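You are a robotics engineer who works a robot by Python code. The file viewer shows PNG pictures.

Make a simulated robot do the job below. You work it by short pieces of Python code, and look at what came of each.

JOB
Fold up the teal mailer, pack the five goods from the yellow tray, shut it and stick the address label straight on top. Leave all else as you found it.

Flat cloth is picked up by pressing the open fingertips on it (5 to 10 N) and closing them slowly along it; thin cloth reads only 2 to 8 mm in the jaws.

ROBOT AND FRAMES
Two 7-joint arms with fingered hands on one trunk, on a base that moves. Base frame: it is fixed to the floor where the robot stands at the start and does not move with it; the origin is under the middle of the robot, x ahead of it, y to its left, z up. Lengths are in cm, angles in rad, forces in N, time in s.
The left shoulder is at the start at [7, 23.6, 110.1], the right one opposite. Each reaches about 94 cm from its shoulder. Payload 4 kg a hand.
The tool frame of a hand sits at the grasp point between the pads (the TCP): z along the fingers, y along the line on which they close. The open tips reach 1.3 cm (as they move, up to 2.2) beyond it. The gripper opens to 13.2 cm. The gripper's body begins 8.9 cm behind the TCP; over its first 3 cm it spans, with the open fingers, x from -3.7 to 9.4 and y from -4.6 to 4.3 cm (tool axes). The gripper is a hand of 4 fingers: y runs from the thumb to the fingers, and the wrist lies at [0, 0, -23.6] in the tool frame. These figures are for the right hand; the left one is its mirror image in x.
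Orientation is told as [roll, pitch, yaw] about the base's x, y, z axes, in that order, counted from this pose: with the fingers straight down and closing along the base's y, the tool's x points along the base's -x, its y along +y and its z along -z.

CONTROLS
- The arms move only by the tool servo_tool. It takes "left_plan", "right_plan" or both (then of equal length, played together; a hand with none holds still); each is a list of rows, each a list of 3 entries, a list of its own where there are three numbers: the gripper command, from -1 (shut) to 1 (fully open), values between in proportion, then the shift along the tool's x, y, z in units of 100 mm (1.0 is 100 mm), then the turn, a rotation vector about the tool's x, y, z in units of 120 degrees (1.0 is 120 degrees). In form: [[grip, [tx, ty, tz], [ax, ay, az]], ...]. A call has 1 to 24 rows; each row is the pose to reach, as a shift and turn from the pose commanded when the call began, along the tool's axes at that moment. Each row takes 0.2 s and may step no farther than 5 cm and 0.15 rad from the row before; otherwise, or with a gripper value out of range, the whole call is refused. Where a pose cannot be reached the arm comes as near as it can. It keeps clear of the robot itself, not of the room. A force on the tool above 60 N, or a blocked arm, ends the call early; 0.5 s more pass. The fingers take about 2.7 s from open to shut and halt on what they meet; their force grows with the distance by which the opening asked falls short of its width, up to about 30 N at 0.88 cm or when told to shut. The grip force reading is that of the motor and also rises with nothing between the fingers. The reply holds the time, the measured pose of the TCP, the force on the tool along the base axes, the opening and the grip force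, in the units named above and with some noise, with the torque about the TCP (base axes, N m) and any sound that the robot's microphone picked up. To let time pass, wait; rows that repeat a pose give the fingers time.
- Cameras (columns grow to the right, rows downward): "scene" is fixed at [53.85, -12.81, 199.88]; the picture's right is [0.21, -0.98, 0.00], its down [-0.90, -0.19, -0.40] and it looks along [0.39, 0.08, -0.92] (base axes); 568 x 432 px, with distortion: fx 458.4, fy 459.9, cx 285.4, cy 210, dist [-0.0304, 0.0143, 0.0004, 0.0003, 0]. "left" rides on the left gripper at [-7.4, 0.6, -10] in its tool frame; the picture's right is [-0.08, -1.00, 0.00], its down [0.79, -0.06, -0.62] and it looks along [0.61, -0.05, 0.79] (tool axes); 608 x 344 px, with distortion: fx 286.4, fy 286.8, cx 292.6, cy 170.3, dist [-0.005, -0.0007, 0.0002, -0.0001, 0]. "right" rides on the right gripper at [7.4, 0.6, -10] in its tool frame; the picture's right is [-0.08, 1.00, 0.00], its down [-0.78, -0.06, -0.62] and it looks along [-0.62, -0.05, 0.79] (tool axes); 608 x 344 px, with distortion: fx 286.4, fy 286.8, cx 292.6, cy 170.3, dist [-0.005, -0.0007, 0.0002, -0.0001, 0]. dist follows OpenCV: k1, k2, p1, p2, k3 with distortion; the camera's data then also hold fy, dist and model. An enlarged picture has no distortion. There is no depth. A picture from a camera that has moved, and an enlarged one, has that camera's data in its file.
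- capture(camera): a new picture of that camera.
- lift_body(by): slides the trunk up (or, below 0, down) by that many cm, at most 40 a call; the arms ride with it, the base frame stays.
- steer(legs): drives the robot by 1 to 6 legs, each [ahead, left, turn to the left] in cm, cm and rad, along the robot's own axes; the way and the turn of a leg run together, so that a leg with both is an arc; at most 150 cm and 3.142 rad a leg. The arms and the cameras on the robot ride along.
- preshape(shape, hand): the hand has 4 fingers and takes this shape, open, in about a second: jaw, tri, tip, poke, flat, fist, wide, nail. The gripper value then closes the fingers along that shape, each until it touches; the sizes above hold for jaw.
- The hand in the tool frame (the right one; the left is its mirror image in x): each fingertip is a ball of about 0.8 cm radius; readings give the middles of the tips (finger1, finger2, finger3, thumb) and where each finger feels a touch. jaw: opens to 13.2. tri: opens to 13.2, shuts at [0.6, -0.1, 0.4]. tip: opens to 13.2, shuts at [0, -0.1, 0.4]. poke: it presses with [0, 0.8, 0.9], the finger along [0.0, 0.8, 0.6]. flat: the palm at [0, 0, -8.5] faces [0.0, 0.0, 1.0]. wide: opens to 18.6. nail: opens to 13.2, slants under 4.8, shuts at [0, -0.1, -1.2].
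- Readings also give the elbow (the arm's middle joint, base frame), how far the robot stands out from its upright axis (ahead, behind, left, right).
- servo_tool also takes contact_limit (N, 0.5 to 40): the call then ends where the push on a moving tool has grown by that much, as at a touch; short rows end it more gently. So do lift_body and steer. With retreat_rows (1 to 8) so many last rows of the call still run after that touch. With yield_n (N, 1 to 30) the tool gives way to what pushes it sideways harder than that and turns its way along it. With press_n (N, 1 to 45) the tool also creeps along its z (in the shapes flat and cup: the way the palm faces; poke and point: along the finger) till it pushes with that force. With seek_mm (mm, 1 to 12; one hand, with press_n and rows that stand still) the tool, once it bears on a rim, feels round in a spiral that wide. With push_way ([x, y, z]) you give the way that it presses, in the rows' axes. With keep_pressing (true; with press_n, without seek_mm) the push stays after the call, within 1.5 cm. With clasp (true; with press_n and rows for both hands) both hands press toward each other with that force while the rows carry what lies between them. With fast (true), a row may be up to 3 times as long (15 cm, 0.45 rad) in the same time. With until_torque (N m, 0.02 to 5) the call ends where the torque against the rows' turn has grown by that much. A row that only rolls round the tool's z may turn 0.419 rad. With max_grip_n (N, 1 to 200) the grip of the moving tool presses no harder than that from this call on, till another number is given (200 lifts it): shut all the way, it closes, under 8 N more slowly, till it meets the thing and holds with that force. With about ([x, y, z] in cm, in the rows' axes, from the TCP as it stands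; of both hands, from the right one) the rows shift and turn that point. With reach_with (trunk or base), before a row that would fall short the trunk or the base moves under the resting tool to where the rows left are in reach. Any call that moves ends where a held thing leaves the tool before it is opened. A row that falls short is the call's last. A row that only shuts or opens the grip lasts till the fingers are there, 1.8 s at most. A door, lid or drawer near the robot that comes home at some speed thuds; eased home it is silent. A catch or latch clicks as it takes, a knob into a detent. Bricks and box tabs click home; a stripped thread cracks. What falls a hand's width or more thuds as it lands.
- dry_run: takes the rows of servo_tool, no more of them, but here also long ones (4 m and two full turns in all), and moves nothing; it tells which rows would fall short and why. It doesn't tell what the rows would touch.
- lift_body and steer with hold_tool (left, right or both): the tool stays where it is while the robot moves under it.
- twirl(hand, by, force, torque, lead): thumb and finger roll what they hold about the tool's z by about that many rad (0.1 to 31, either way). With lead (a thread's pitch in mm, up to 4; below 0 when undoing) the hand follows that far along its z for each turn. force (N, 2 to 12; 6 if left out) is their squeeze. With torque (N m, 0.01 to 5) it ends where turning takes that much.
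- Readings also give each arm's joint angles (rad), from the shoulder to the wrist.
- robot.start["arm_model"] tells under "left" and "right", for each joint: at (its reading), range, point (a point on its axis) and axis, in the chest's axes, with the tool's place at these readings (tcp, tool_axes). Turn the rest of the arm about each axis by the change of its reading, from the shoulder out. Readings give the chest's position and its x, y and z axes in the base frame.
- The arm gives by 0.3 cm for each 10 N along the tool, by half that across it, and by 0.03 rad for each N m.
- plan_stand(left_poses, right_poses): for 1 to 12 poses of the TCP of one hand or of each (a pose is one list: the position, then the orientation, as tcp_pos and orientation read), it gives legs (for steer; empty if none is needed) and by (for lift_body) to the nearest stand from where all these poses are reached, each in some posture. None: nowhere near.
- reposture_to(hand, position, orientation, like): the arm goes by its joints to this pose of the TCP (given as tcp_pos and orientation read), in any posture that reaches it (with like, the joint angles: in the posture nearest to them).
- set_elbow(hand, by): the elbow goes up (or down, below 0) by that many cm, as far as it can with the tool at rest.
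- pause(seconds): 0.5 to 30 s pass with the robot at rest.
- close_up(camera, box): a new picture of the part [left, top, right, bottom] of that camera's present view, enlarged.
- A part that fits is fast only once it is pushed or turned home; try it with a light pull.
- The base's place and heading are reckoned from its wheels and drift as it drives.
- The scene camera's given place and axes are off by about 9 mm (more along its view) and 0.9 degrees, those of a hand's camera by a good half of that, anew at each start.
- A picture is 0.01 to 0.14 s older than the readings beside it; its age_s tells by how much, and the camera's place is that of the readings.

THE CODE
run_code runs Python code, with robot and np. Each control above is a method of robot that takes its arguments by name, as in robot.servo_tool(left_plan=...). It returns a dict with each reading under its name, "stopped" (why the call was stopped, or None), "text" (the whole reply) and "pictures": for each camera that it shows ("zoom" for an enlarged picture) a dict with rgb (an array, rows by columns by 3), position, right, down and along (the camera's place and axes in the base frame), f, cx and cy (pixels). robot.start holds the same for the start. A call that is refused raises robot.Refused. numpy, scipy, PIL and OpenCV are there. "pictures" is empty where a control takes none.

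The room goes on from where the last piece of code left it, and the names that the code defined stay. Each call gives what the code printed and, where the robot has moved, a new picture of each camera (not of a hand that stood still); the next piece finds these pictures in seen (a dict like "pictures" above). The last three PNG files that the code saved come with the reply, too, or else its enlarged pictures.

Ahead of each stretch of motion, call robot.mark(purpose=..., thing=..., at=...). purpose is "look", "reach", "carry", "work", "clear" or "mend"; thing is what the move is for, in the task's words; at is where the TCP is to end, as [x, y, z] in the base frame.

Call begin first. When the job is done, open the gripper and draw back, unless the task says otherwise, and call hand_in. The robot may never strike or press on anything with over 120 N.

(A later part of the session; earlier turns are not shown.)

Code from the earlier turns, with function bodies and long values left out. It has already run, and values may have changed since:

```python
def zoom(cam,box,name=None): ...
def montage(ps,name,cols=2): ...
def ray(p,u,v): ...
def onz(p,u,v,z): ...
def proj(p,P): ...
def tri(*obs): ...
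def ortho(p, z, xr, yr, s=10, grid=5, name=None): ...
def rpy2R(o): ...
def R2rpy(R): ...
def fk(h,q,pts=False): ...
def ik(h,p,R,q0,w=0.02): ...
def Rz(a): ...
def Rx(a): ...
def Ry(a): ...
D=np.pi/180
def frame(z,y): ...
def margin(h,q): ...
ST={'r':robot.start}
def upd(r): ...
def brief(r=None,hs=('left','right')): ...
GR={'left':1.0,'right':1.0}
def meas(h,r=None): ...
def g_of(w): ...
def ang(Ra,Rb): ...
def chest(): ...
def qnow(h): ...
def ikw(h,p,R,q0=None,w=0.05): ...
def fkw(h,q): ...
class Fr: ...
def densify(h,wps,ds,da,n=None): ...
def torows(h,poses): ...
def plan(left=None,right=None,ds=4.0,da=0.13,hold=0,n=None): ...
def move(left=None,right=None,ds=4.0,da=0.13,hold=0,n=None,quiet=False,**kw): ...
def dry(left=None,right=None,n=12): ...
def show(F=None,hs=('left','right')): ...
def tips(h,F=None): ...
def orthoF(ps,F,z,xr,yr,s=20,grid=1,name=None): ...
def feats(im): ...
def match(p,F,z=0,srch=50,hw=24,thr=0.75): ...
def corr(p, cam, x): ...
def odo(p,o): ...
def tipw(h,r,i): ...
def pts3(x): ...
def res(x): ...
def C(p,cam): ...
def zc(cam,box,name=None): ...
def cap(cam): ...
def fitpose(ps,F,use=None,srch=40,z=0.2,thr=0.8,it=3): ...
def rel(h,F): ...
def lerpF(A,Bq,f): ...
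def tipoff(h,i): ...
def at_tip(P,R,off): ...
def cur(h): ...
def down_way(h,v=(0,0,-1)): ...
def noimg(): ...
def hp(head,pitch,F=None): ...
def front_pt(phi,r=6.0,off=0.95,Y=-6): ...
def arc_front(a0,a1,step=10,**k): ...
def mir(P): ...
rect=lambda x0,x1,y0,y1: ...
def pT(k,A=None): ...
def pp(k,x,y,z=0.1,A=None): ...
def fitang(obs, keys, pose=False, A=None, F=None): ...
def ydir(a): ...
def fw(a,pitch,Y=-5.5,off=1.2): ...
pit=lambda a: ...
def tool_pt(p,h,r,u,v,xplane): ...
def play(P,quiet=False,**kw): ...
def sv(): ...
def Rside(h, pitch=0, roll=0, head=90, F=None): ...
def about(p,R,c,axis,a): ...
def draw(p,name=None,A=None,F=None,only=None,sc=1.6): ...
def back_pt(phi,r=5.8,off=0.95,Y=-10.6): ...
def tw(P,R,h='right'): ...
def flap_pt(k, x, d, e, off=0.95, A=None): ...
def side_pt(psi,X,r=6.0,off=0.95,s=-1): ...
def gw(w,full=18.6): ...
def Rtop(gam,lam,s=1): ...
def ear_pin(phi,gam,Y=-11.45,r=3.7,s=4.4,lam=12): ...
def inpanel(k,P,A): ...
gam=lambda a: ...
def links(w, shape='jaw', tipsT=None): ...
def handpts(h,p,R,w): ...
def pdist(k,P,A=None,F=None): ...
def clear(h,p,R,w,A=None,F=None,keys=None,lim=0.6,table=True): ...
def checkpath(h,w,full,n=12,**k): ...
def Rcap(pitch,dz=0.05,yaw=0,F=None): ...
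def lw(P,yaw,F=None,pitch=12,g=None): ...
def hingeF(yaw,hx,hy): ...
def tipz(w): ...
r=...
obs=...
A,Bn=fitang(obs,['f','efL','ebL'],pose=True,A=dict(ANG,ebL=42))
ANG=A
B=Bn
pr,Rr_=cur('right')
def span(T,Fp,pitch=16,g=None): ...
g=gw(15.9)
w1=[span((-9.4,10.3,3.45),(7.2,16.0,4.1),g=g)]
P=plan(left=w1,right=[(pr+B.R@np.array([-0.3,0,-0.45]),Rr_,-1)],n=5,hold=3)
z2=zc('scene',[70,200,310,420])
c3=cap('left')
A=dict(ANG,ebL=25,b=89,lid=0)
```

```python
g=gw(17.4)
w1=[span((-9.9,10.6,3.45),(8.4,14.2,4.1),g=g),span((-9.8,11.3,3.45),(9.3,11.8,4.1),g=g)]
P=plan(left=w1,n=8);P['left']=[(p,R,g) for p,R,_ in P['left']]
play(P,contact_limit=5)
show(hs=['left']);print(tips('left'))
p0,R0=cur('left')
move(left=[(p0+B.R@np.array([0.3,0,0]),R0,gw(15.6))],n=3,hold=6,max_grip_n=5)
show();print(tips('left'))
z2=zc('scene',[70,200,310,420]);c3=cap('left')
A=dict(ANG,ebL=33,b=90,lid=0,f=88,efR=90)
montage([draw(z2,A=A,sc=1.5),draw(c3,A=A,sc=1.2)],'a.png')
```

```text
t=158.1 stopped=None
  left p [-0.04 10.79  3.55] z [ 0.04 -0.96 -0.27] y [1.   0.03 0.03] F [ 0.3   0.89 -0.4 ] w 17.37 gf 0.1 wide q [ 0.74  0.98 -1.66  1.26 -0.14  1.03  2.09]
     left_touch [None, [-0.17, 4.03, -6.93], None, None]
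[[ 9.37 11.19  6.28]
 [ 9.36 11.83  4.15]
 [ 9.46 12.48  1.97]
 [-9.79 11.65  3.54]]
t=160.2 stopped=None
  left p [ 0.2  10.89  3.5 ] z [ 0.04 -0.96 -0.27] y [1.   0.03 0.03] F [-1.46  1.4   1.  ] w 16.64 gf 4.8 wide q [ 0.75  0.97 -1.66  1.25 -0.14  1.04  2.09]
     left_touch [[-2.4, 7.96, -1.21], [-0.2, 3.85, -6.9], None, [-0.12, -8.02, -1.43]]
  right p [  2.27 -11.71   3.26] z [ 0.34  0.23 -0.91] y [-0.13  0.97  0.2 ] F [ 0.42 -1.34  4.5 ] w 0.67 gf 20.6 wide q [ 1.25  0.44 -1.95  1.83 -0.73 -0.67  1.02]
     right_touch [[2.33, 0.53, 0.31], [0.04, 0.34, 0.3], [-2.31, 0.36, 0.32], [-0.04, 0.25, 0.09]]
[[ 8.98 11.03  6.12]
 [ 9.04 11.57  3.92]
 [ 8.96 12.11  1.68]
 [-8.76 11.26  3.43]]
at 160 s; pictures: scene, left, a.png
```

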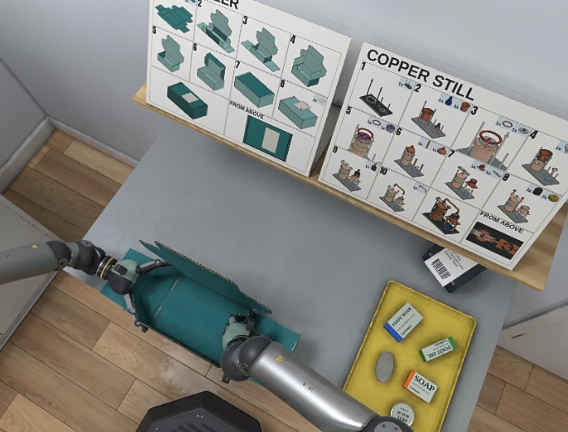

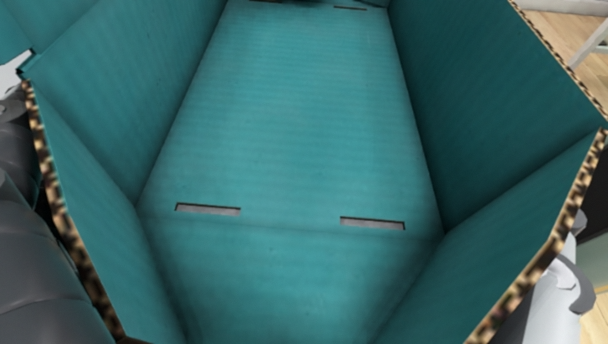

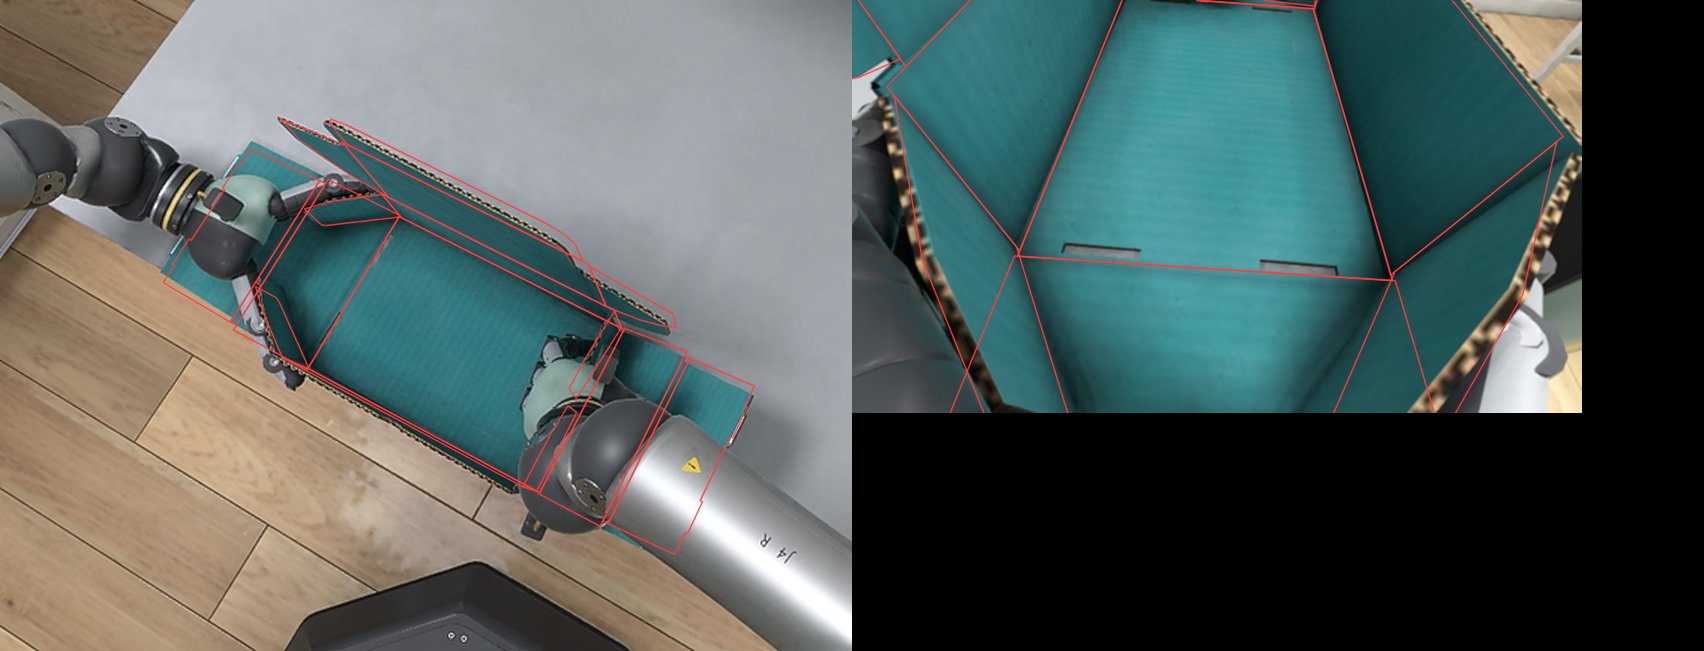

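```python
p0,R0=cur('left')
move(left=[(p0,R0,gw(15.6))],n=1,hold=4,max_grip_n=9)
show();print(tips('left'))
zA=zc('left',[0,20,200,133]);zB=zc('left',[440,0,608,150]);c3=cap('left');c2=cap('right')
A=dict(ANG,ebL=30,efL=33,b=90,lid=0,f=88,efR=90,ebR=93)
montage([draw(zA,A=A,sc=1.2),draw(zB,A=A,sc=1.2),draw(c3,A=A,sc=1.2),draw(c2,A=A,sc=1.2)],'a.png')
```

```text
t=161.7 stopped=None
  left p [ 0.17 11.    3.51] z [ 0.04 -0.96 -0.27] y [1.   0.03 0.03] F [-0.35  1.46  1.  ] w 16.27 gf 9.5 wide q [ 0.75  0.97 -1.66  1.25 -0.14  1.04  2.09]
     left_touch [[-2.34, 7.78, -1.15], [-0.03, 7.77, -0.51], [2.16, 7.76, 0.12], [0.02, -7.87, -1.32]]
  right p [  2.26 -11.71   3.22] z [ 0.34  0.23 -0.91] y [-0.13  0.97  0.2 ] F [ 0.57 -1.1   2.6 ] w 0.67 gf 20.3 wide q [ 1.25  0.44 -1.95  1.83 -0.73 -0.67  1.02]
     right_touch [[2.27, 0.49, 0.37], [0.0, 0.36, 0.21], [-2.34, 0.4, 0.33], [0.05, 0.17, 0.09]]
[[ 8.72 10.88  6.04]
 [ 8.74 11.35  3.79]
 [ 8.58 12.04  1.64]
 [-8.66 11.16  3.38]]
at 162 s; pictures: scene, left, a.png
```

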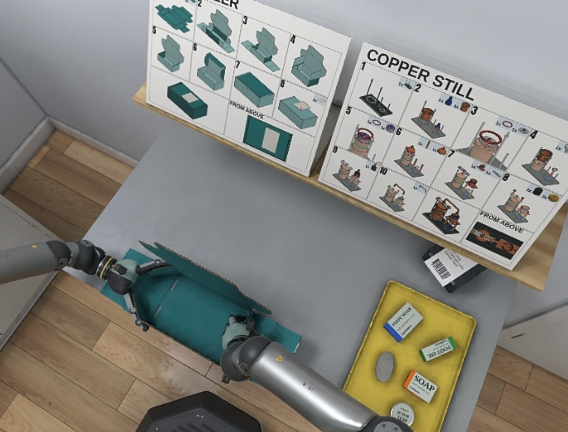

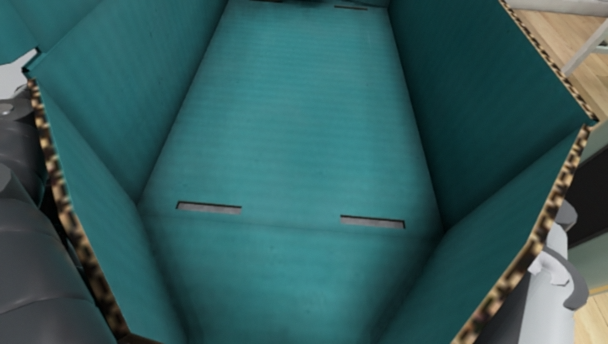

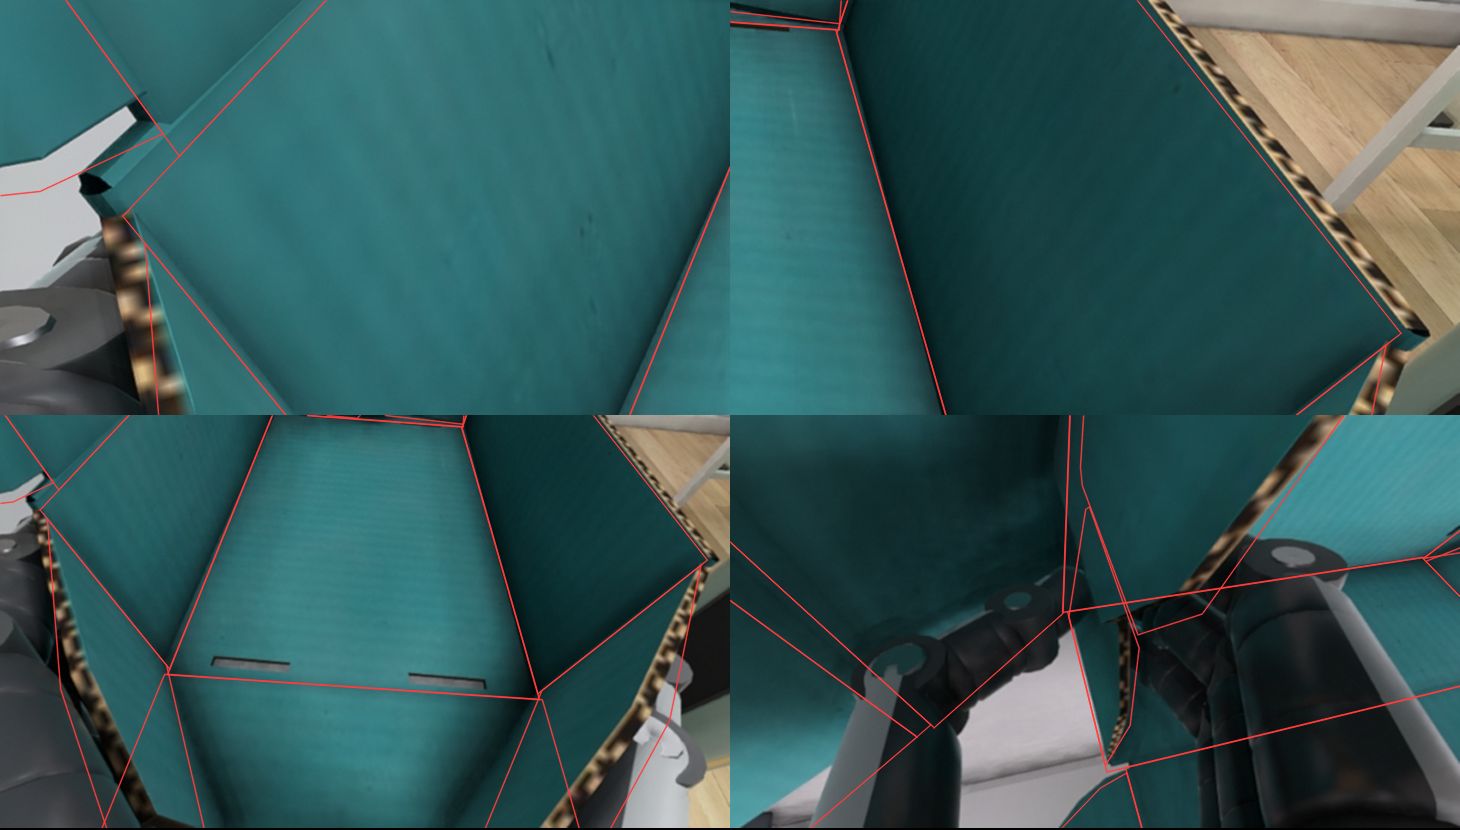

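```python
from scipy.optimize import minimize
ANG.update(f=87,b=89.5,lid=0,efR=88,ebR=88,ebL=32,efL=34,oR=37)
def a2(x): return np.array([np.cos(x*D),np.sin(x*D)])
def m2(x): return np.array([np.sin(x*D),-np.cos(x*D)])
def chain(psi,th):
    S1=7.87*a2(psi);S2=S1+0.65*a2(psi+th/2);return np.zeros(2),S1,S2,S2+7.8*a2(psi+th)
def side_pose(T,pitch,w,s=-1,X=0.0,F=None):
    # T: thumb ball (outward u, height z above the hinge)
    h='right' if s<0 else 'left';R=Rside(h,pitch if pitch<89.9 else 89.9,0,F=F) if pitch<=89.9 else None
    z=np.array([0,-s*np.cos(pitch*D),-np.sin(pitch*D)]);y=np.array([0,-s*np.sin(pitch*D),np.cos(pitch*D)])
    R=(F or B).R@np.c_[np.cross(y,z),y,z];tb=links(w)[0][0][0]
    return (F or B).p(X,s*(11.75+T[0]),0.1+T[1])-R@tb,R
def hand2d(T,pitch,w):
    p,R=side_pose(T,pitch,w);H=handpts('right',p,R,w);out=[]
    for n in ('thumb','f2'):
        Q=B.inv(H[n][0]);out.append(np.c_[-Q[:,1]-11.75,Q[:,2]-0.1,H[n][1]])
    return np.vstack(out)
def Ecr(phi,rest,ke=0.28):
    d=phi-rest;lim=32+0.32*rest/0.68
    return 0.5*ke*d*d if d<lim else 0.5*ke*lim*lim+ke*lim*(d-lim)+0.16*ke*(d-lim)**2
def sim(path,x0=(37,0),verbose=True):
    x=np.array(x0,float);ro=x0[0];rs=0;res=[]
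    for T,pitch,w in path:
        Hs=hand2d(T,pitch,w)
        def pen(x):
            c=chain(*x);out=np.zeros(len(Hs))
            for A_,B_ in zip(c,c[1:]):
                L=np.linalg.norm(B_-A_);t=(B_-A_)/L;n=np.array([t[1],-t[0]]);q=Hs[:,:2]-A_;s_=q@t;d=q@n
                e=np.clip(s_,0,L);dist=np.where((s_>=0)&(s_<=L),np.where(d>-0.5,d,9),np.hypot(s_-e,d))
                out=np.maximum(out,Hs[:,2]+0.1-dist)
            return np.maximum(out,0)
        f=lambda x:(Ecr(x[0],ro)+2*Ecr(x[1]/2,rs))*D+0.5*60*(pen(x)**2).sum()+0.5*10*max(0,x[0]-90.5)**2
        x=minimize(f,x,method='Nelder-Mead',options=dict(xatol=.05,fatol=1e-5,initial_simplex=[x,x+[2,0],x+[0,3]])).x
        ro=max(ro,0.68*(x[0]-32));rs=max(rs,0.68*(x[1]/2-32));pn=pen(x)*60
        res.append((np.round(T,1),round(pitch),round(w,1),x.round(0),{int(i):round(v,1) for i,v in enumerate(pn) if v>0.1},round((Hs[:,1]-Hs[:,2]).min(),1)))
    return res
def interp_path(K,step=0.3):
    out=[]
    for a,b in zip(K,K[1:]):
        n=int(max(np.linalg.norm(np.subtract(b[0],a[0]))/step,abs(b[1]-a[1])/2,abs(b[2]-a[2])/0.3,1))
        for f in np.linspace(0,1,n+1)[1:]: out.append((np.add(a[0],f*np.subtract(b[0],a[0])),a[1]+f*(b[1]-a[1]),a[2]+f*(b[2]-a[2])))
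    return out
W=3.4
K=[((15.5,2.6),18,W),((12,3.2),18,W),((8,5.0),15,W),((4,6.0),12,W),((1.15,6.0),14,W),((1.05,5.8),30,W),((1.05,5.6),45,W),((1.05,5.0),65,W),((1.05,4.3),82,W),((1.05,4.0),90,W),((1.05,4.0),90,0.7)]
for r_ in sim(interp_path(K))[::4]: print(r_)
```

```text
(array([15.2,  2.7]), 18, np.float64(3.4), array([37.,  0.]), {}, np.float64(0.9))
(array([13.9,  2.9]), 18, np.float64(3.4), array([38.,  1.]), {}, np.float64(1.1))
(array([12.6,  3.1]), 18, np.float64(3.4), array([41.,  4.]), {}, np.float64(1.4))
(array([11.4,  3.5]), 18, np.float64(3.4), array([44.,  6.]), {19: np.float64(0.1)}, np.float64(1.7))
(array([10.3,  4. ]), 17, np.float64(3.4), array([47.,  9.]), {19: np.float64(0.2)}, np.float64(2.2))
(array([9.1, 4.5]), 16, np.float64(3.4), array([51., 11.]), {}, np.float64(2.7))
(array([8., 5.]), 15, np.float64(3.4), array([57., 12.]), {15: np.float64(0.5)}, np.float64(3.2))
(array([6.8, 5.3]), 14, np.float64(3.4), array([62., 14.]), {15: np.float64(0.6)}, np.float64(3.4))
(array([5.5, 5.6]), 13, np.float64(3.4), array([67., 17.]), {15: np.float64(0.8)}, np.float64(3.6))
(array([4.3, 5.9]), 12, np.float64(3.4), array([73., 20.]), {15: np.float64(0.9)}, np.float64(3.9))
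(array([3., 6.]), 13, np.float64(3.4), array([79., 22.]), {15: np.float64(1.2)}, np.float64(4.0))
(array([1.8, 6. ]), 14, np.float64(3.4), array([86., 25.]), {15: np.float64(1.3)}, np.float64(4.0))
(array([1.1, 6. ]), 18, np.float64(3.4), array([91., 28.]), {15: np.float64(1.7)}, np.float64(4.2))
(array([1.1, 5.8]), 26, np.float64(3.4), array([91., 47.]), {15: np.float64(3.0)}, np.float64(4.4))
(array([1. , 5.7]), 34, np.float64(3.4), array([91., 67.]), {15: np.float64(4.2)}, np.float64(4.5))
(array([1. , 5.6]), 43, np.float64(3.4), array([88., 88.]), {0: np.float64(0.3), 15: np.float64(4.1)}, np.float64(4.7))
(array([1. , 5.4]), 51, np.float64(3.4), array([ 88., 104.]), {0: np.float64(1.7), 15: np.float64(3.9)}, np.float64(4.6))
(array([1. , 5.2]), 59, np.float64(3.4), array([ 88., 117.]), {0: np.float64(2.8), 15: np.float64(3.6)}, np.float64(4.4))
(array([1. , 4.9]), 67, np.float64(3.4), array([ 88., 127.]), {0: np.float64(3.3), 15: np.float64(3.2)}, np.float64(4.1))
(array([1. , 4.6]), 76, np.float64(3.4), array([ 87., 137.]), {0: np.float64(3.7), 15: np.float64(2.8)}, np.float64(3.8))
(array([1. , 4.2]), 84, np.float64(3.4), array([ 87., 145.]), {0: np.float64(3.8), 15: np.float64(2.5)}, np.float64(3.4))
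(array([1., 4.]), 90, np.float64(3.1), array([ 87., 152.]), {0: np.float64(4.1), 15: np.float64(2.4)}, np.float64(3.1))
(array([1., 4.]), 90, np.float64(1.9), array([ 87., 164.]), {0: np.float64(5.3), 15: np.float64(2.9)}, np.float64(3.1))
(array([1., 4.]), 90, np.float64(0.7), array([ 86., 180.]), {0: np.float64(6.5), 15: np.float64(3.5)}, np.float64(3.1))
at 162 s; pictures: none, as the robot has not moved
```

```python
g=gw(W)
p0,R0=cur('right')
def sp(T,pitch,w=W,s=-1,X=0.0): return side_pose(T,pitch,w,s,X)+(gw(w),)
w0=[(p0+[0,0,0.3],R0,gw(2.6))]
w1=[(p0-R0[:,2]*6.5+B.R@np.array([0.8,0,0]),R0,g),sp((5,13),70),sp((14,12),42),sp((17,7),24),sp((15.2,2.8),18)]
print(clear('right',p0,R0,0.6,lim=0.3))
checkpath('right',w0+w1,18.6,n=14,lim=0.5)
wA=[sp(*k) for k in K[1:5]];wB=[sp(*k) for k in K[5:10]]
dry(right=w0+w1+wA,n=24);dry(right=w0+w1+wA+wB,n=24)
```

```text
['thumb[0]-ebR 0.2', 'thumb[4]-oR -0.2', 'f1[0]-ebR 0.2', 'f2[0]-ebR 0.2', 'f3[0]-ebR 0.3']
[  1.56 -12.45   6.35] []
[  0.85 -13.22   9.3 ] []
[  0.6  -13.59  10.82] []
[  0.35 -13.96  12.34] []
[  0.1  -14.33  13.86] []
[  0.   -15.82  14.46] []
[  0.   -18.05  14.43] []
[  0.   -20.28  14.41] []
[ -0.   -22.51  14.39] []
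[ -0.   -24.6   14.11] []
[ -0.   -25.92  12.47] []
[ -0.   -27.24  10.82] []
[  0.   -27.8    8.71] []
[  0.   -26.63   5.53] []
every row is in reach
right fingertips at the last pose, as now bent (base frame): [[63.7, 3.5, 89.6], [66.0, 3.0, 89.6], [68.2, 2.3, 89.5], [65.8, 2.2, 88.2]]
every row is in reach
right fingertips at the last pose, as now bent (base frame): [[64.4, 6.3, 84.1], [66.6, 5.8, 84.1], [68.9, 5.1, 84.2], [66.3, 4.3, 84.6]]
at 162 s; pictures: scene
```

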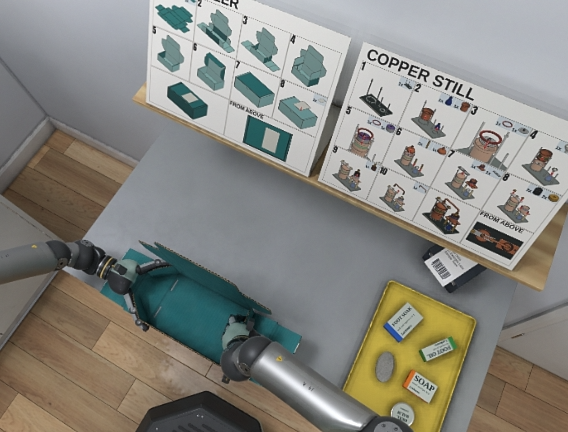

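```python
robot.mark(purpose='clear',thing='right rear ear of the mailer',at=w1[0][0].tolist())
move(right=w0,n=1,hold=1)
move(right=w1[:1],ds=2.5)
robot.mark(purpose='reach',thing='right side wall of the mailer',at=w1[-1][0].tolist())
move(right=w1[1:],ds=3.5)
show();print(tips('right'),tips('left'))
z2=zc('scene',[110,220,330,420]);c3=cap('left');c2=cap('right')
montage([draw(z2,sc=1.28),draw(c3,sc=1.2),draw(c2,sc=1.2)],'a.png')
```

```text
t=166.9 stopped=None
  left p [ 0.23 10.82  3.52] z [ 0.04 -0.96 -0.27] y [1.   0.03 0.03] F [ 0.3  -1.26 -0.1 ] w 15.97 gf 8.7 wide q [ 0.77  0.97 -1.71  1.24 -0.07  1.04  2.13]
     left_touch [[-2.42, 7.68, -0.95], [-0.15, 7.69, -0.28], [2.18, 7.63, 0.26], [-0.01, -7.91, -1.17]]
  right p [ -0.14 -26.57   5.46] z [-0.01  0.95 -0.31] y [-0.    0.31  0.95] F [-0.17  0.27 -0.1 ] w 3.46 gf 0.2 wide q [ 0.86  0.92 -1.7   1.33 -0.28  0.94  0.51]
[[ -2.39 -25.32   7.72]
 [ -0.15 -25.32   7.76]
 [  2.14 -25.28   7.66]
 [ -0.21 -27.14   2.81]] [[ 8.69 10.68  6.  ]
 [ 8.68 11.17  3.79]
 [ 8.55 11.73  1.59]
 [-8.54 11.08  3.43]]
at 167 s; pictures: scene, right, left, a.png
```

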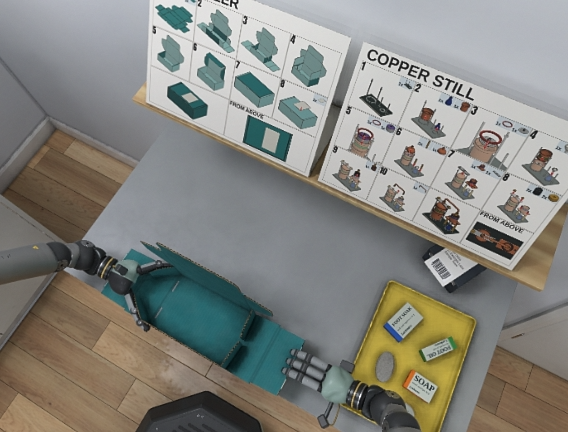

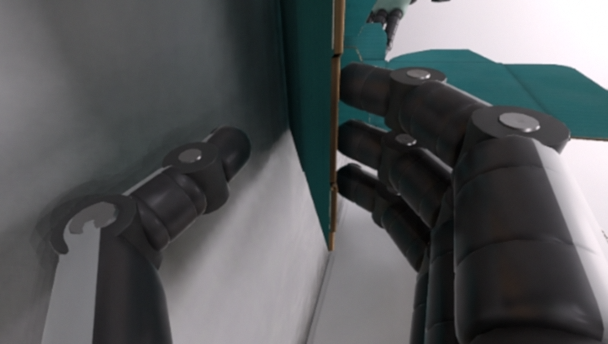

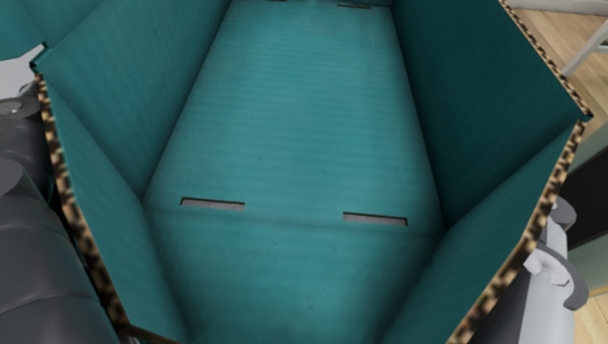

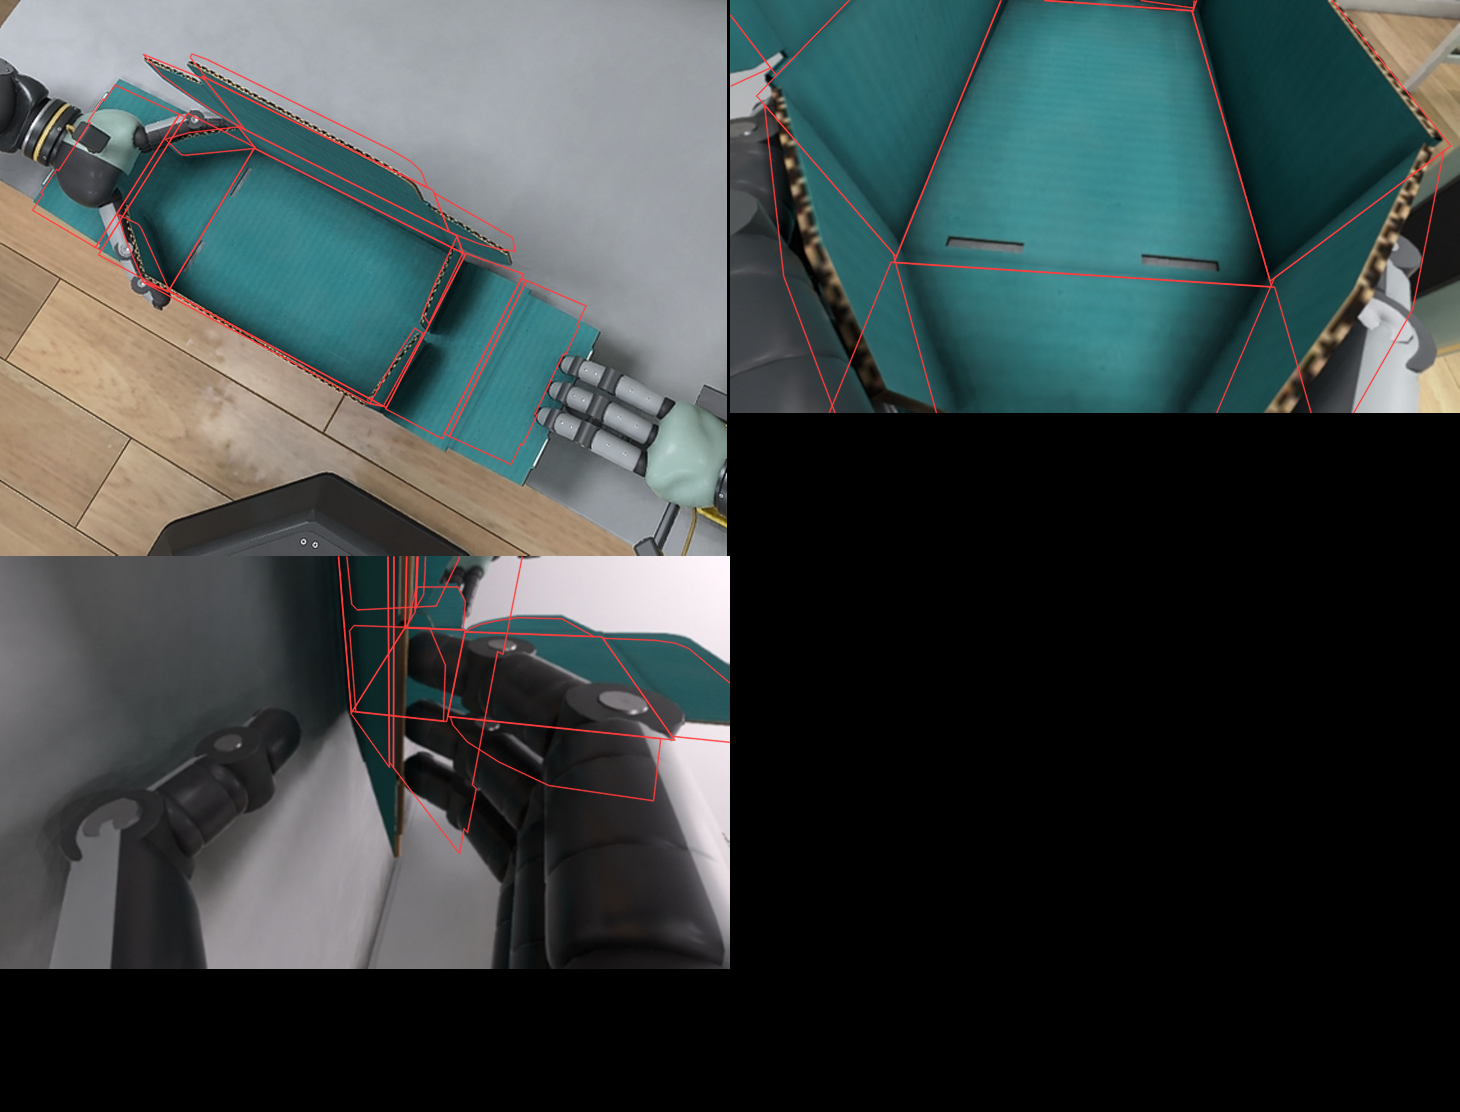

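```python
robot.mark(purpose='mend',thing='right side wall of the mailer',at=sp((18,2.3),18)[0].tolist())
move(right=[sp((18,2.8),18),sp((18,2.2),18)],ds=1.5)
show(hs=['right']);print(tips('right'))
z2=zc('scene',[180,260,330,400]);c2=cap('right')
A=dict(ANG,oR=31,f=90,b=91.5)
montage([draw(z2,A=A,sc=1.28),draw(c2,A=A,sc=1.2)],'a.png')
```

```text
t=168.7 stopped=None
  right p [  0.07 -29.43   5.18] z [ 0.01  0.95 -0.31] y [0.01 0.31 0.95] F [-0.34  0.12 -0.7 ] w 3.46 gf 0.1 wide q [ 0.85  0.94 -1.7   1.28 -0.28  1.    0.5 ]
[[ -2.15 -28.14   7.44]
 [  0.09 -28.18   7.48]
 [  2.38 -28.18   7.37]
 [ -0.02 -30.     2.53]]
at 169 s; pictures: scene, right, left, a.png
```

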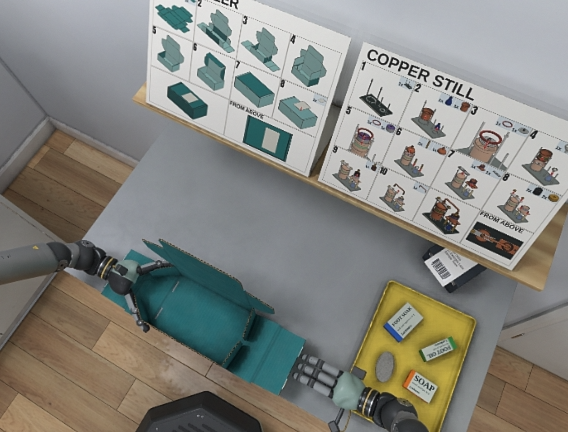

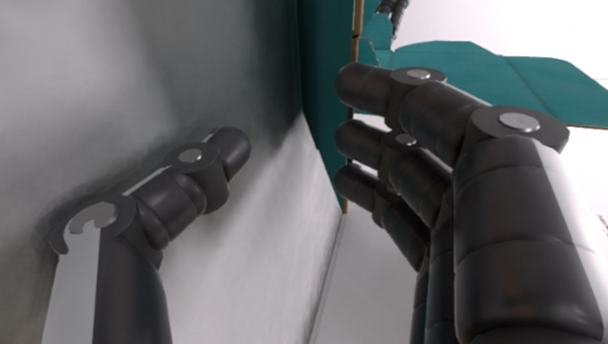

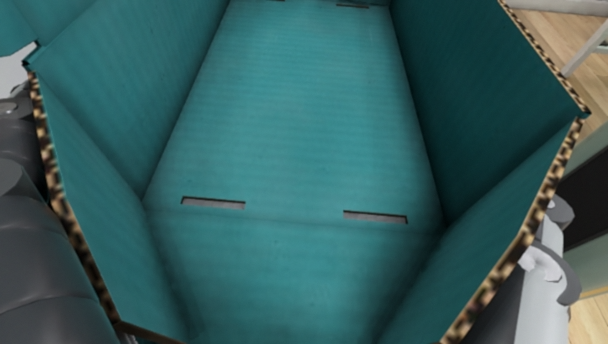

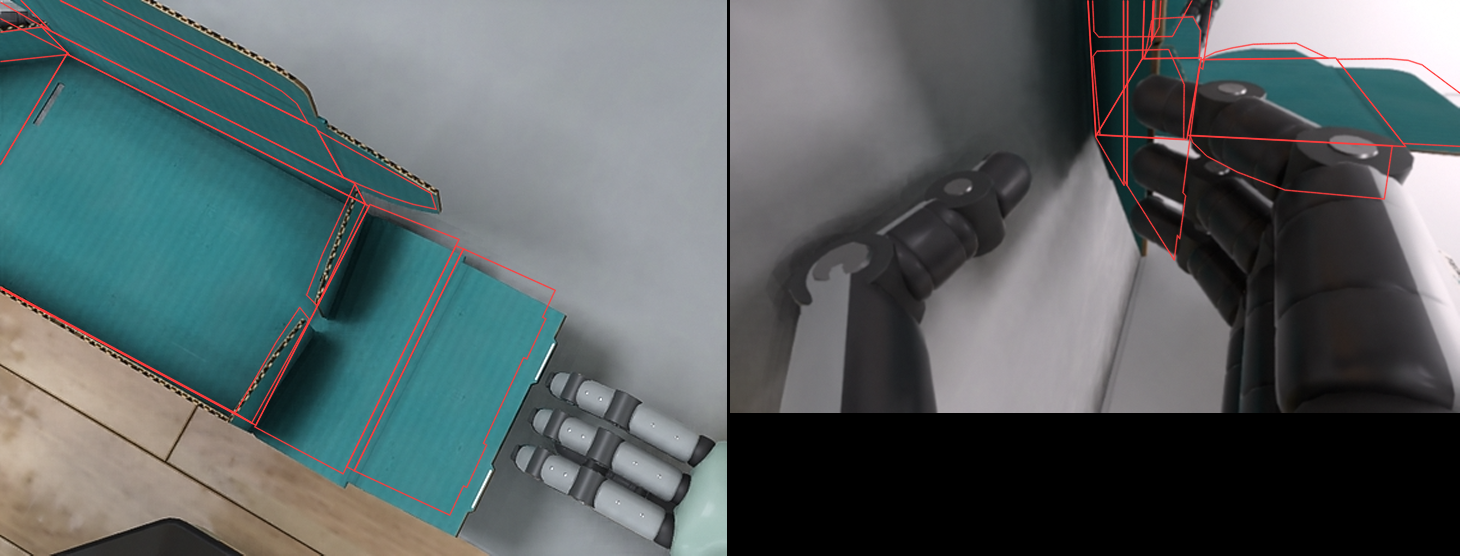

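```python
c3=cap('left');k=1.28
obs=[(c3,'base',5.7,11.15,181,201),(c3,'base',2.52,11.15,245,205),(c3,'base',-2.52,11.15,343,214),(c3,'base',-5.7,11.15,408,220),(z2,'base',5.7,11.15,61/k,85/k),(z2,'base',2.52,11.15,37/k,123/k),
(z2,'iR',7.07,-27.82,566/k,316/k),(z2,'iR',-7.07,-27.82,456/k,536/k),(z2,'oR',-7.8,-19.62,346/k,487/k),(z2,'oR',7.8,-19.62,464/k,255/k),(z2,'oR',-7.8,-11.75,251/k,433/k),(z2,'dR',27.4,-17.6,439/k,192/k),
(z2,'efR',-13.7,-18.68,304/k,321/k),(z2,'ebR',13.7,-18.68,318/k,303/k),(z2,'f',-15.42,-11.5,231/k,417/k),(c3,'f',-15.42,11.5,584,113),(c3,'b',15.5,11.5,30,64)]
ANG,B=fitang(obs,['f','b','efR','ebR','lid','oR'],pose=True,A=dict(ANG,oR=25,f=90,b=91))
K0=[((17.2,2.9),18,1.0),((14.6,2.9),18,1.0),((13.0,5.0),17,1.0),((10.5,6.3),16,1.5),((7.5,5.8),15,W),((4,6.0),12,W)]
for r_ in sim(interp_path(K0),x0=(25,0))[::4]: print(r_)
noimg()
```

```text
{'f': np.float64(89.8), 'b': np.float64(88.7), 'efR': np.float64(85.2), 'ebR': np.float64(83.3), 'lid': np.float64(0.5), 'oR': np.float64(26.1)} res cm [ 0.16  0.01  0.02  0.14  0.12  0.13 -0.05  0.1   0.35 -0.07  0.23  0.13  0.01 -0.13  0.01 -0.01 -0.04  0.03  0.17  0.06  0.13  0.09  0.17  0.09
  0.07 -0.11  0.01 -0.02  0.11  0.27 -0.07  0.31 -0.01  0.23] (array([6.84, 7.13, 0.  ]), np.float64(0.27354238854190344))
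(array([16.9,  2.9]), 18, np.float64(1.0), array([25.,  0.]), {}, np.float64(0.5))
(array([15.6,  2.9]), 18, np.float64(1.0), array([27.,  2.]), {}, np.float64(0.5))
(array([14.4,  3.2]), 18, np.float64(1.0), array([30.,  5.]), {}, np.float64(0.8))
(array([13.6,  4.2]), 17, np.float64(1.0), array([33.,  8.]), {20: np.float64(0.2)}, np.float64(1.8))
(array([12.7,  5.1]), 17, np.float64(1.1), array([36., 10.]), {19: np.float64(0.2)}, np.float64(2.7))
(array([11.6,  5.7]), 16, np.float64(1.3), array([39., 14.]), {19: np.float64(0.3)}, np.float64(3.3))
(array([10.5,  6.3]), 16, np.float64(1.5), array([43., 17.]), {19: np.float64(0.3)}, np.float64(3.9))
(array([9.3, 6.1]), 16, np.float64(2.3), array([48., 18.]), {15: np.float64(0.1), 16: np.float64(0.1), 17: np.float64(0.1)}, np.float64(3.9))
(array([8.1, 5.9]), 15, np.float64(3.0), array([54., 20.]), {15: np.float64(0.7)}, np.float64(4.0))
(array([6.9, 5.8]), 14, np.float64(3.4), array([59., 23.]), {15: np.float64(0.8)}, np.float64(4.0))
(array([5.6, 5.9]), 13, np.float64(3.4), array([65., 25.]), {15: np.float64(1.0)}, np.float64(3.9))
(array([4.3, 6. ]), 12, np.float64(3.4), array([71., 26.]), {15: np.float64(1.2)}, np.float64(3.9))
at 169 s; pictures: x.png
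```

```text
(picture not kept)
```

```python
robot.mark(purpose='work',thing='right side wall of the mailer',at=sp((1.15,6),14)[0].tolist())
move(right=[sp((17.0,3.0),18,1.0)],n=2,hold=2)
print(tips('right'))
w=[sp((14.9,3.1),18,1.0),sp((13.0,5.2),17,1.0),sp((10.5,6.3),16,1.5),sp((7.5,5.8),15,W),sp((4,6.0),12,W)]
move(right=w,ds=0.9,contact_limit=4)
show();print(tips('right'))
z2=zc('scene',[180,250,330,400]);c2=cap('right')
A=dict(ANG,oR=72,sR=13,iR=13,efR=88,ebR=88)
montage([draw(z2,A=A,sc=1.28),draw(c2,A=A,sc=1.2)],'a.png')
```

```text
[[ -2.4  -28.08   5.35]
 [ -0.16 -28.09   5.34]
 [  2.17 -28.05   5.39]
 [ -0.04 -28.95   3.33]]
t=176.4 stopped=None
  left p [ 0.06 11.22  3.51] z [ 0.06 -0.96 -0.27] y [1.   0.06 0.03] F [0.26 0.59 0.1 ] w 15.62 gf 0.8 wide q [ 0.77  0.98 -1.71  1.25 -0.08  1.04  2.14]
     left_touch [[-2.41, 7.95, -0.9], [-0.08, 7.79, -0.21], None, [-0.07, -7.9, -1.19]]
  right p [  0.22 -15.78   8.83] z [ 0.01  0.98 -0.21] y [0.   0.21 0.98] F [-0.19 -1.6  -0.5 ] w 3.35 gf 0.1 wide q [ 0.78  0.86 -1.6   1.51 -0.17  0.75  0.64]
     right_touch [[2.81, 2.4, 1.35], None, None, None]
[[ -2.11 -14.75  11.02]
 [  0.2  -14.76  11.11]
 [  2.55 -14.72  11.2 ]
 [  0.29 -15.99   6.18]]
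at 176 s; pictures: scene, right, a.png
```

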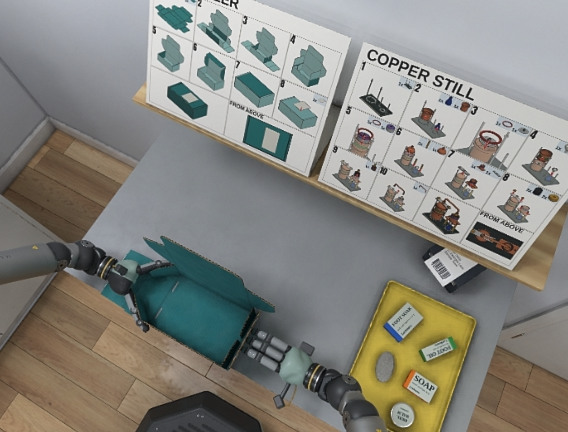

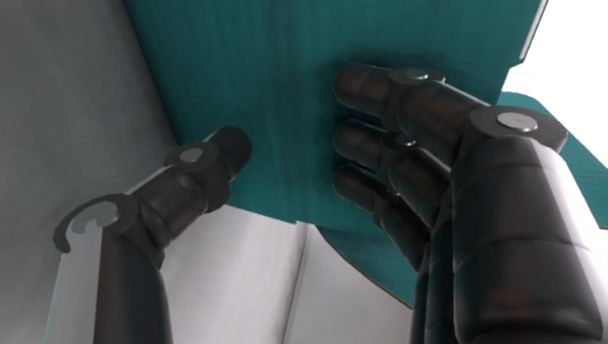

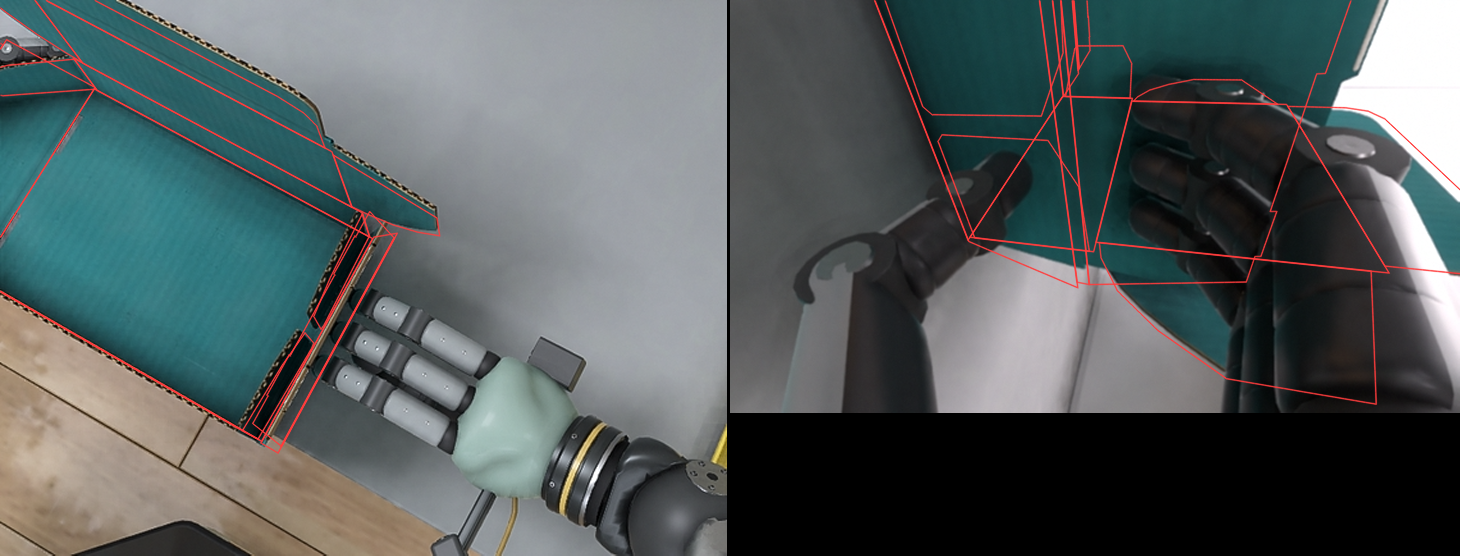

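```python
w=[sp((1.25,6.0),14),sp((1.1,5.8),30),sp((1.1,5.6),43)]
move(right=w,ds=0.7,da=0.06,contact_limit=7)
show();print(tips('right'))
z2=zc('scene',[150,250,310,400]);c2=cap('right');c3=cap('left')
A=dict(ANG,oR=89,sR=43,iR=43,efR=90,ebR=90)
montage([draw(z2,A=A,sc=1.28),draw(c2,A=A,sc=1.2),z2['rgb'],draw(c3,A=A,sc=1.2)],'a.png')
```

```text
t=179.8 stopped=None
  left p [ 0.02 11.28  3.38] z [ 0.06 -0.96 -0.27] y [1.   0.06 0.03] F [-0.01  2.38  0.5 ] w 15.73 gf 2.5 wide q [ 0.77  0.98 -1.71  1.25 -0.08  1.04  2.14]
     left_touch [[-2.45, 8.05, -0.89], [-0.12, 7.81, -0.17], None, [-0.01, -7.9, -1.11]]
  right p [ -0.03 -11.39   8.13] z [ 0.    0.74 -0.67] y [-0.    0.67  0.74] F [-0.08 -1.26  4.4 ] w 3.23 gf 0.1 wide q [ 1.06  0.79 -1.7   1.79 -0.51  0.1   0.8 ]
     right_touch [[2.46, 2.39, 1.52], [0.11, 2.4, 1.43], None, None]
[[ -2.39  -9.24   9.54]
 [  0.01  -9.4    9.57]
 [  2.25  -9.28   9.59]
 [  0.05 -12.91   5.94]]
at 180 s; pictures: scene, right, a.png
```

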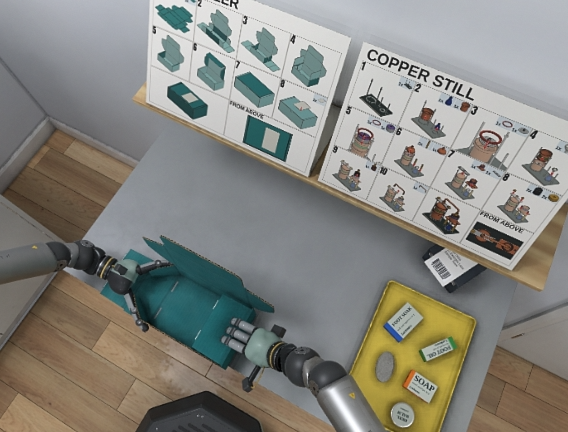

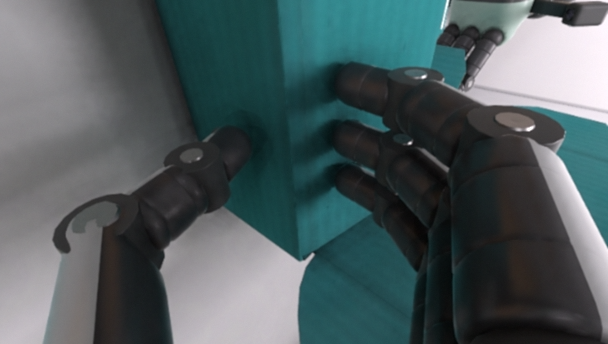

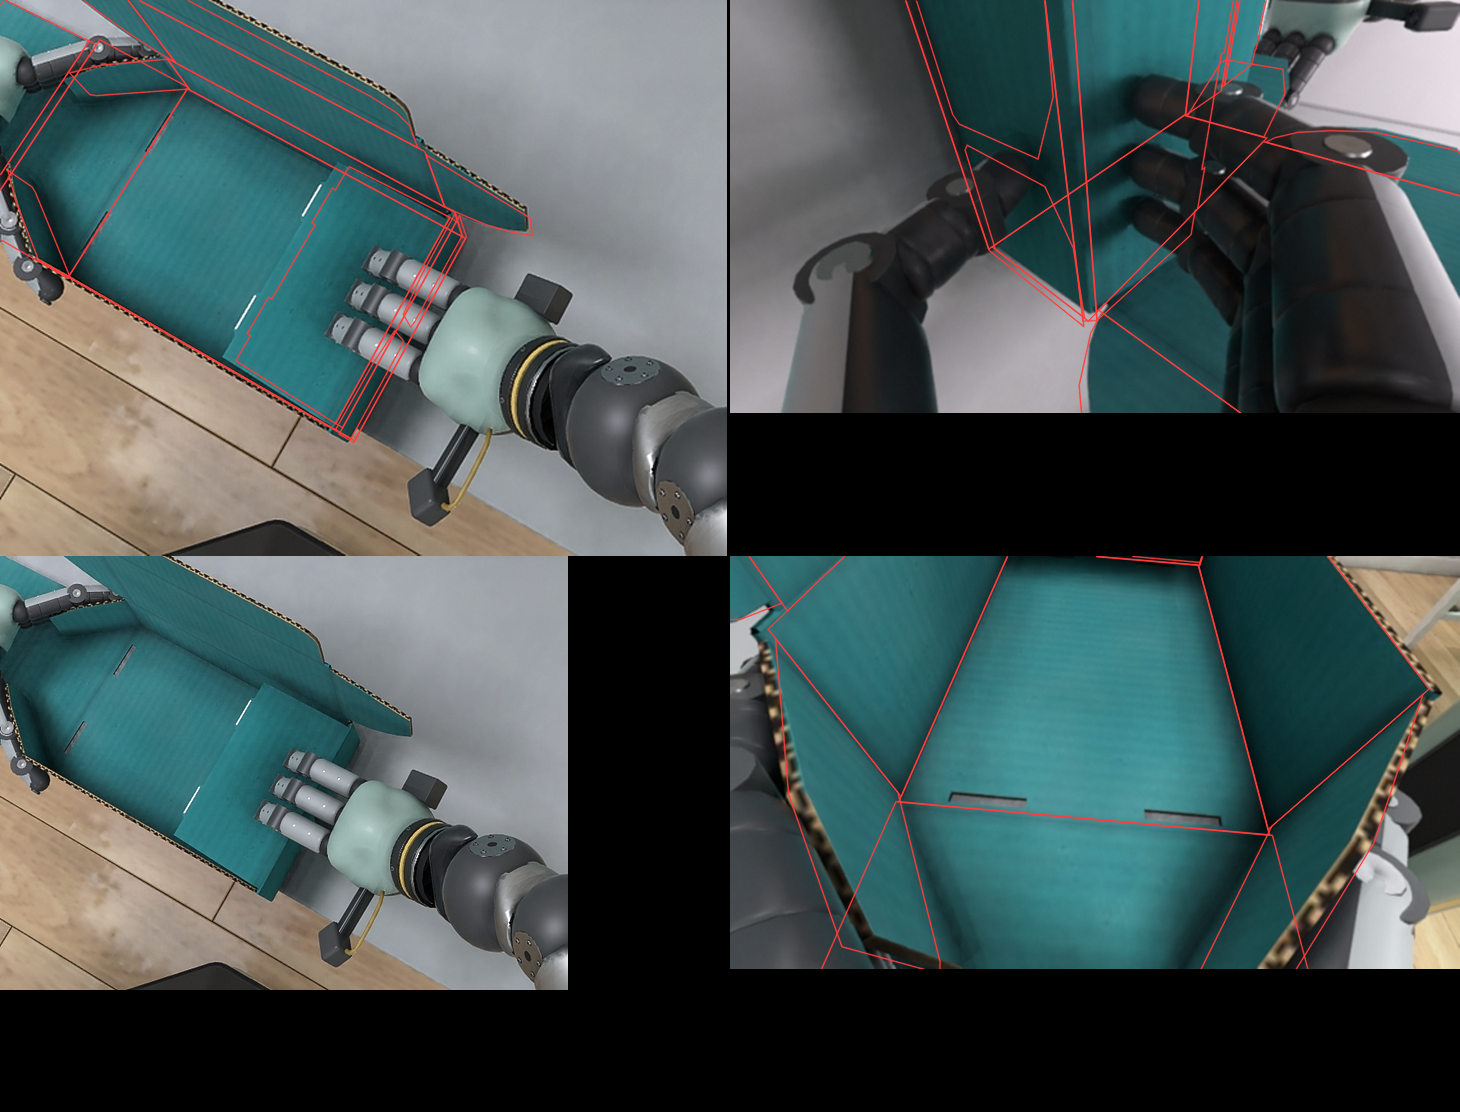

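```python
w=[sp((0.9,5.3),55),sp((0.85,5.0),66),sp((0.85,4.4),80),sp((0.85,4.1),90)]
move(right=w,ds=0.7,da=0.06,contact_limit=8)
show();print(tips('right'))
z2=zc('scene',[130,250,290,400]);c2=cap('right');c3=cap('left')
A=dict(ANG,oR=90,sR=74,iR=74,efR=90,ebR=90)
montage([draw(z2,A=A,sc=1.28),draw(c2,A=A,sc=1.2),z2['rgb'],draw(c3,A=A,sc=1.2)],'a.png')
```

```text
t=183.1 stopped=None
  left p [ 0.1  11.12  3.5 ] z [ 0.06 -0.96 -0.27] y [1.   0.06 0.03] F [0.8  0.11 0.3 ] w 15.62 gf 2.0 wide q [ 0.77  0.98 -1.71  1.25 -0.08  1.03  2.14]
     left_touch [[-2.39, 7.8, -0.78], [-0.15, 7.73, -0.13], None, [0.03, -7.84, -1.01]]
  right p [-0.09 -9.91  4.86] z [-0. -0. -1.] y [-0.  1. -0.] F [0.79 2.07 2.  ] w 3.32 gf 0.0 wide q [ 1.31  0.17 -1.83  1.56 -1.26 -0.26  1.38]
     right_touch [[2.29, 1.87, 0.9], [0.04, 1.92, 0.94], [-2.23, 1.92, 0.86], [0.07, -1.71, 0.35]]
[[ -2.37  -7.45   4.37]
 [ -0.11  -7.44   4.25]
 [  2.1   -7.44   4.37]
 [ -0.06 -12.62   4.48]]
at 183 s; pictures: scene, right, a.png
```

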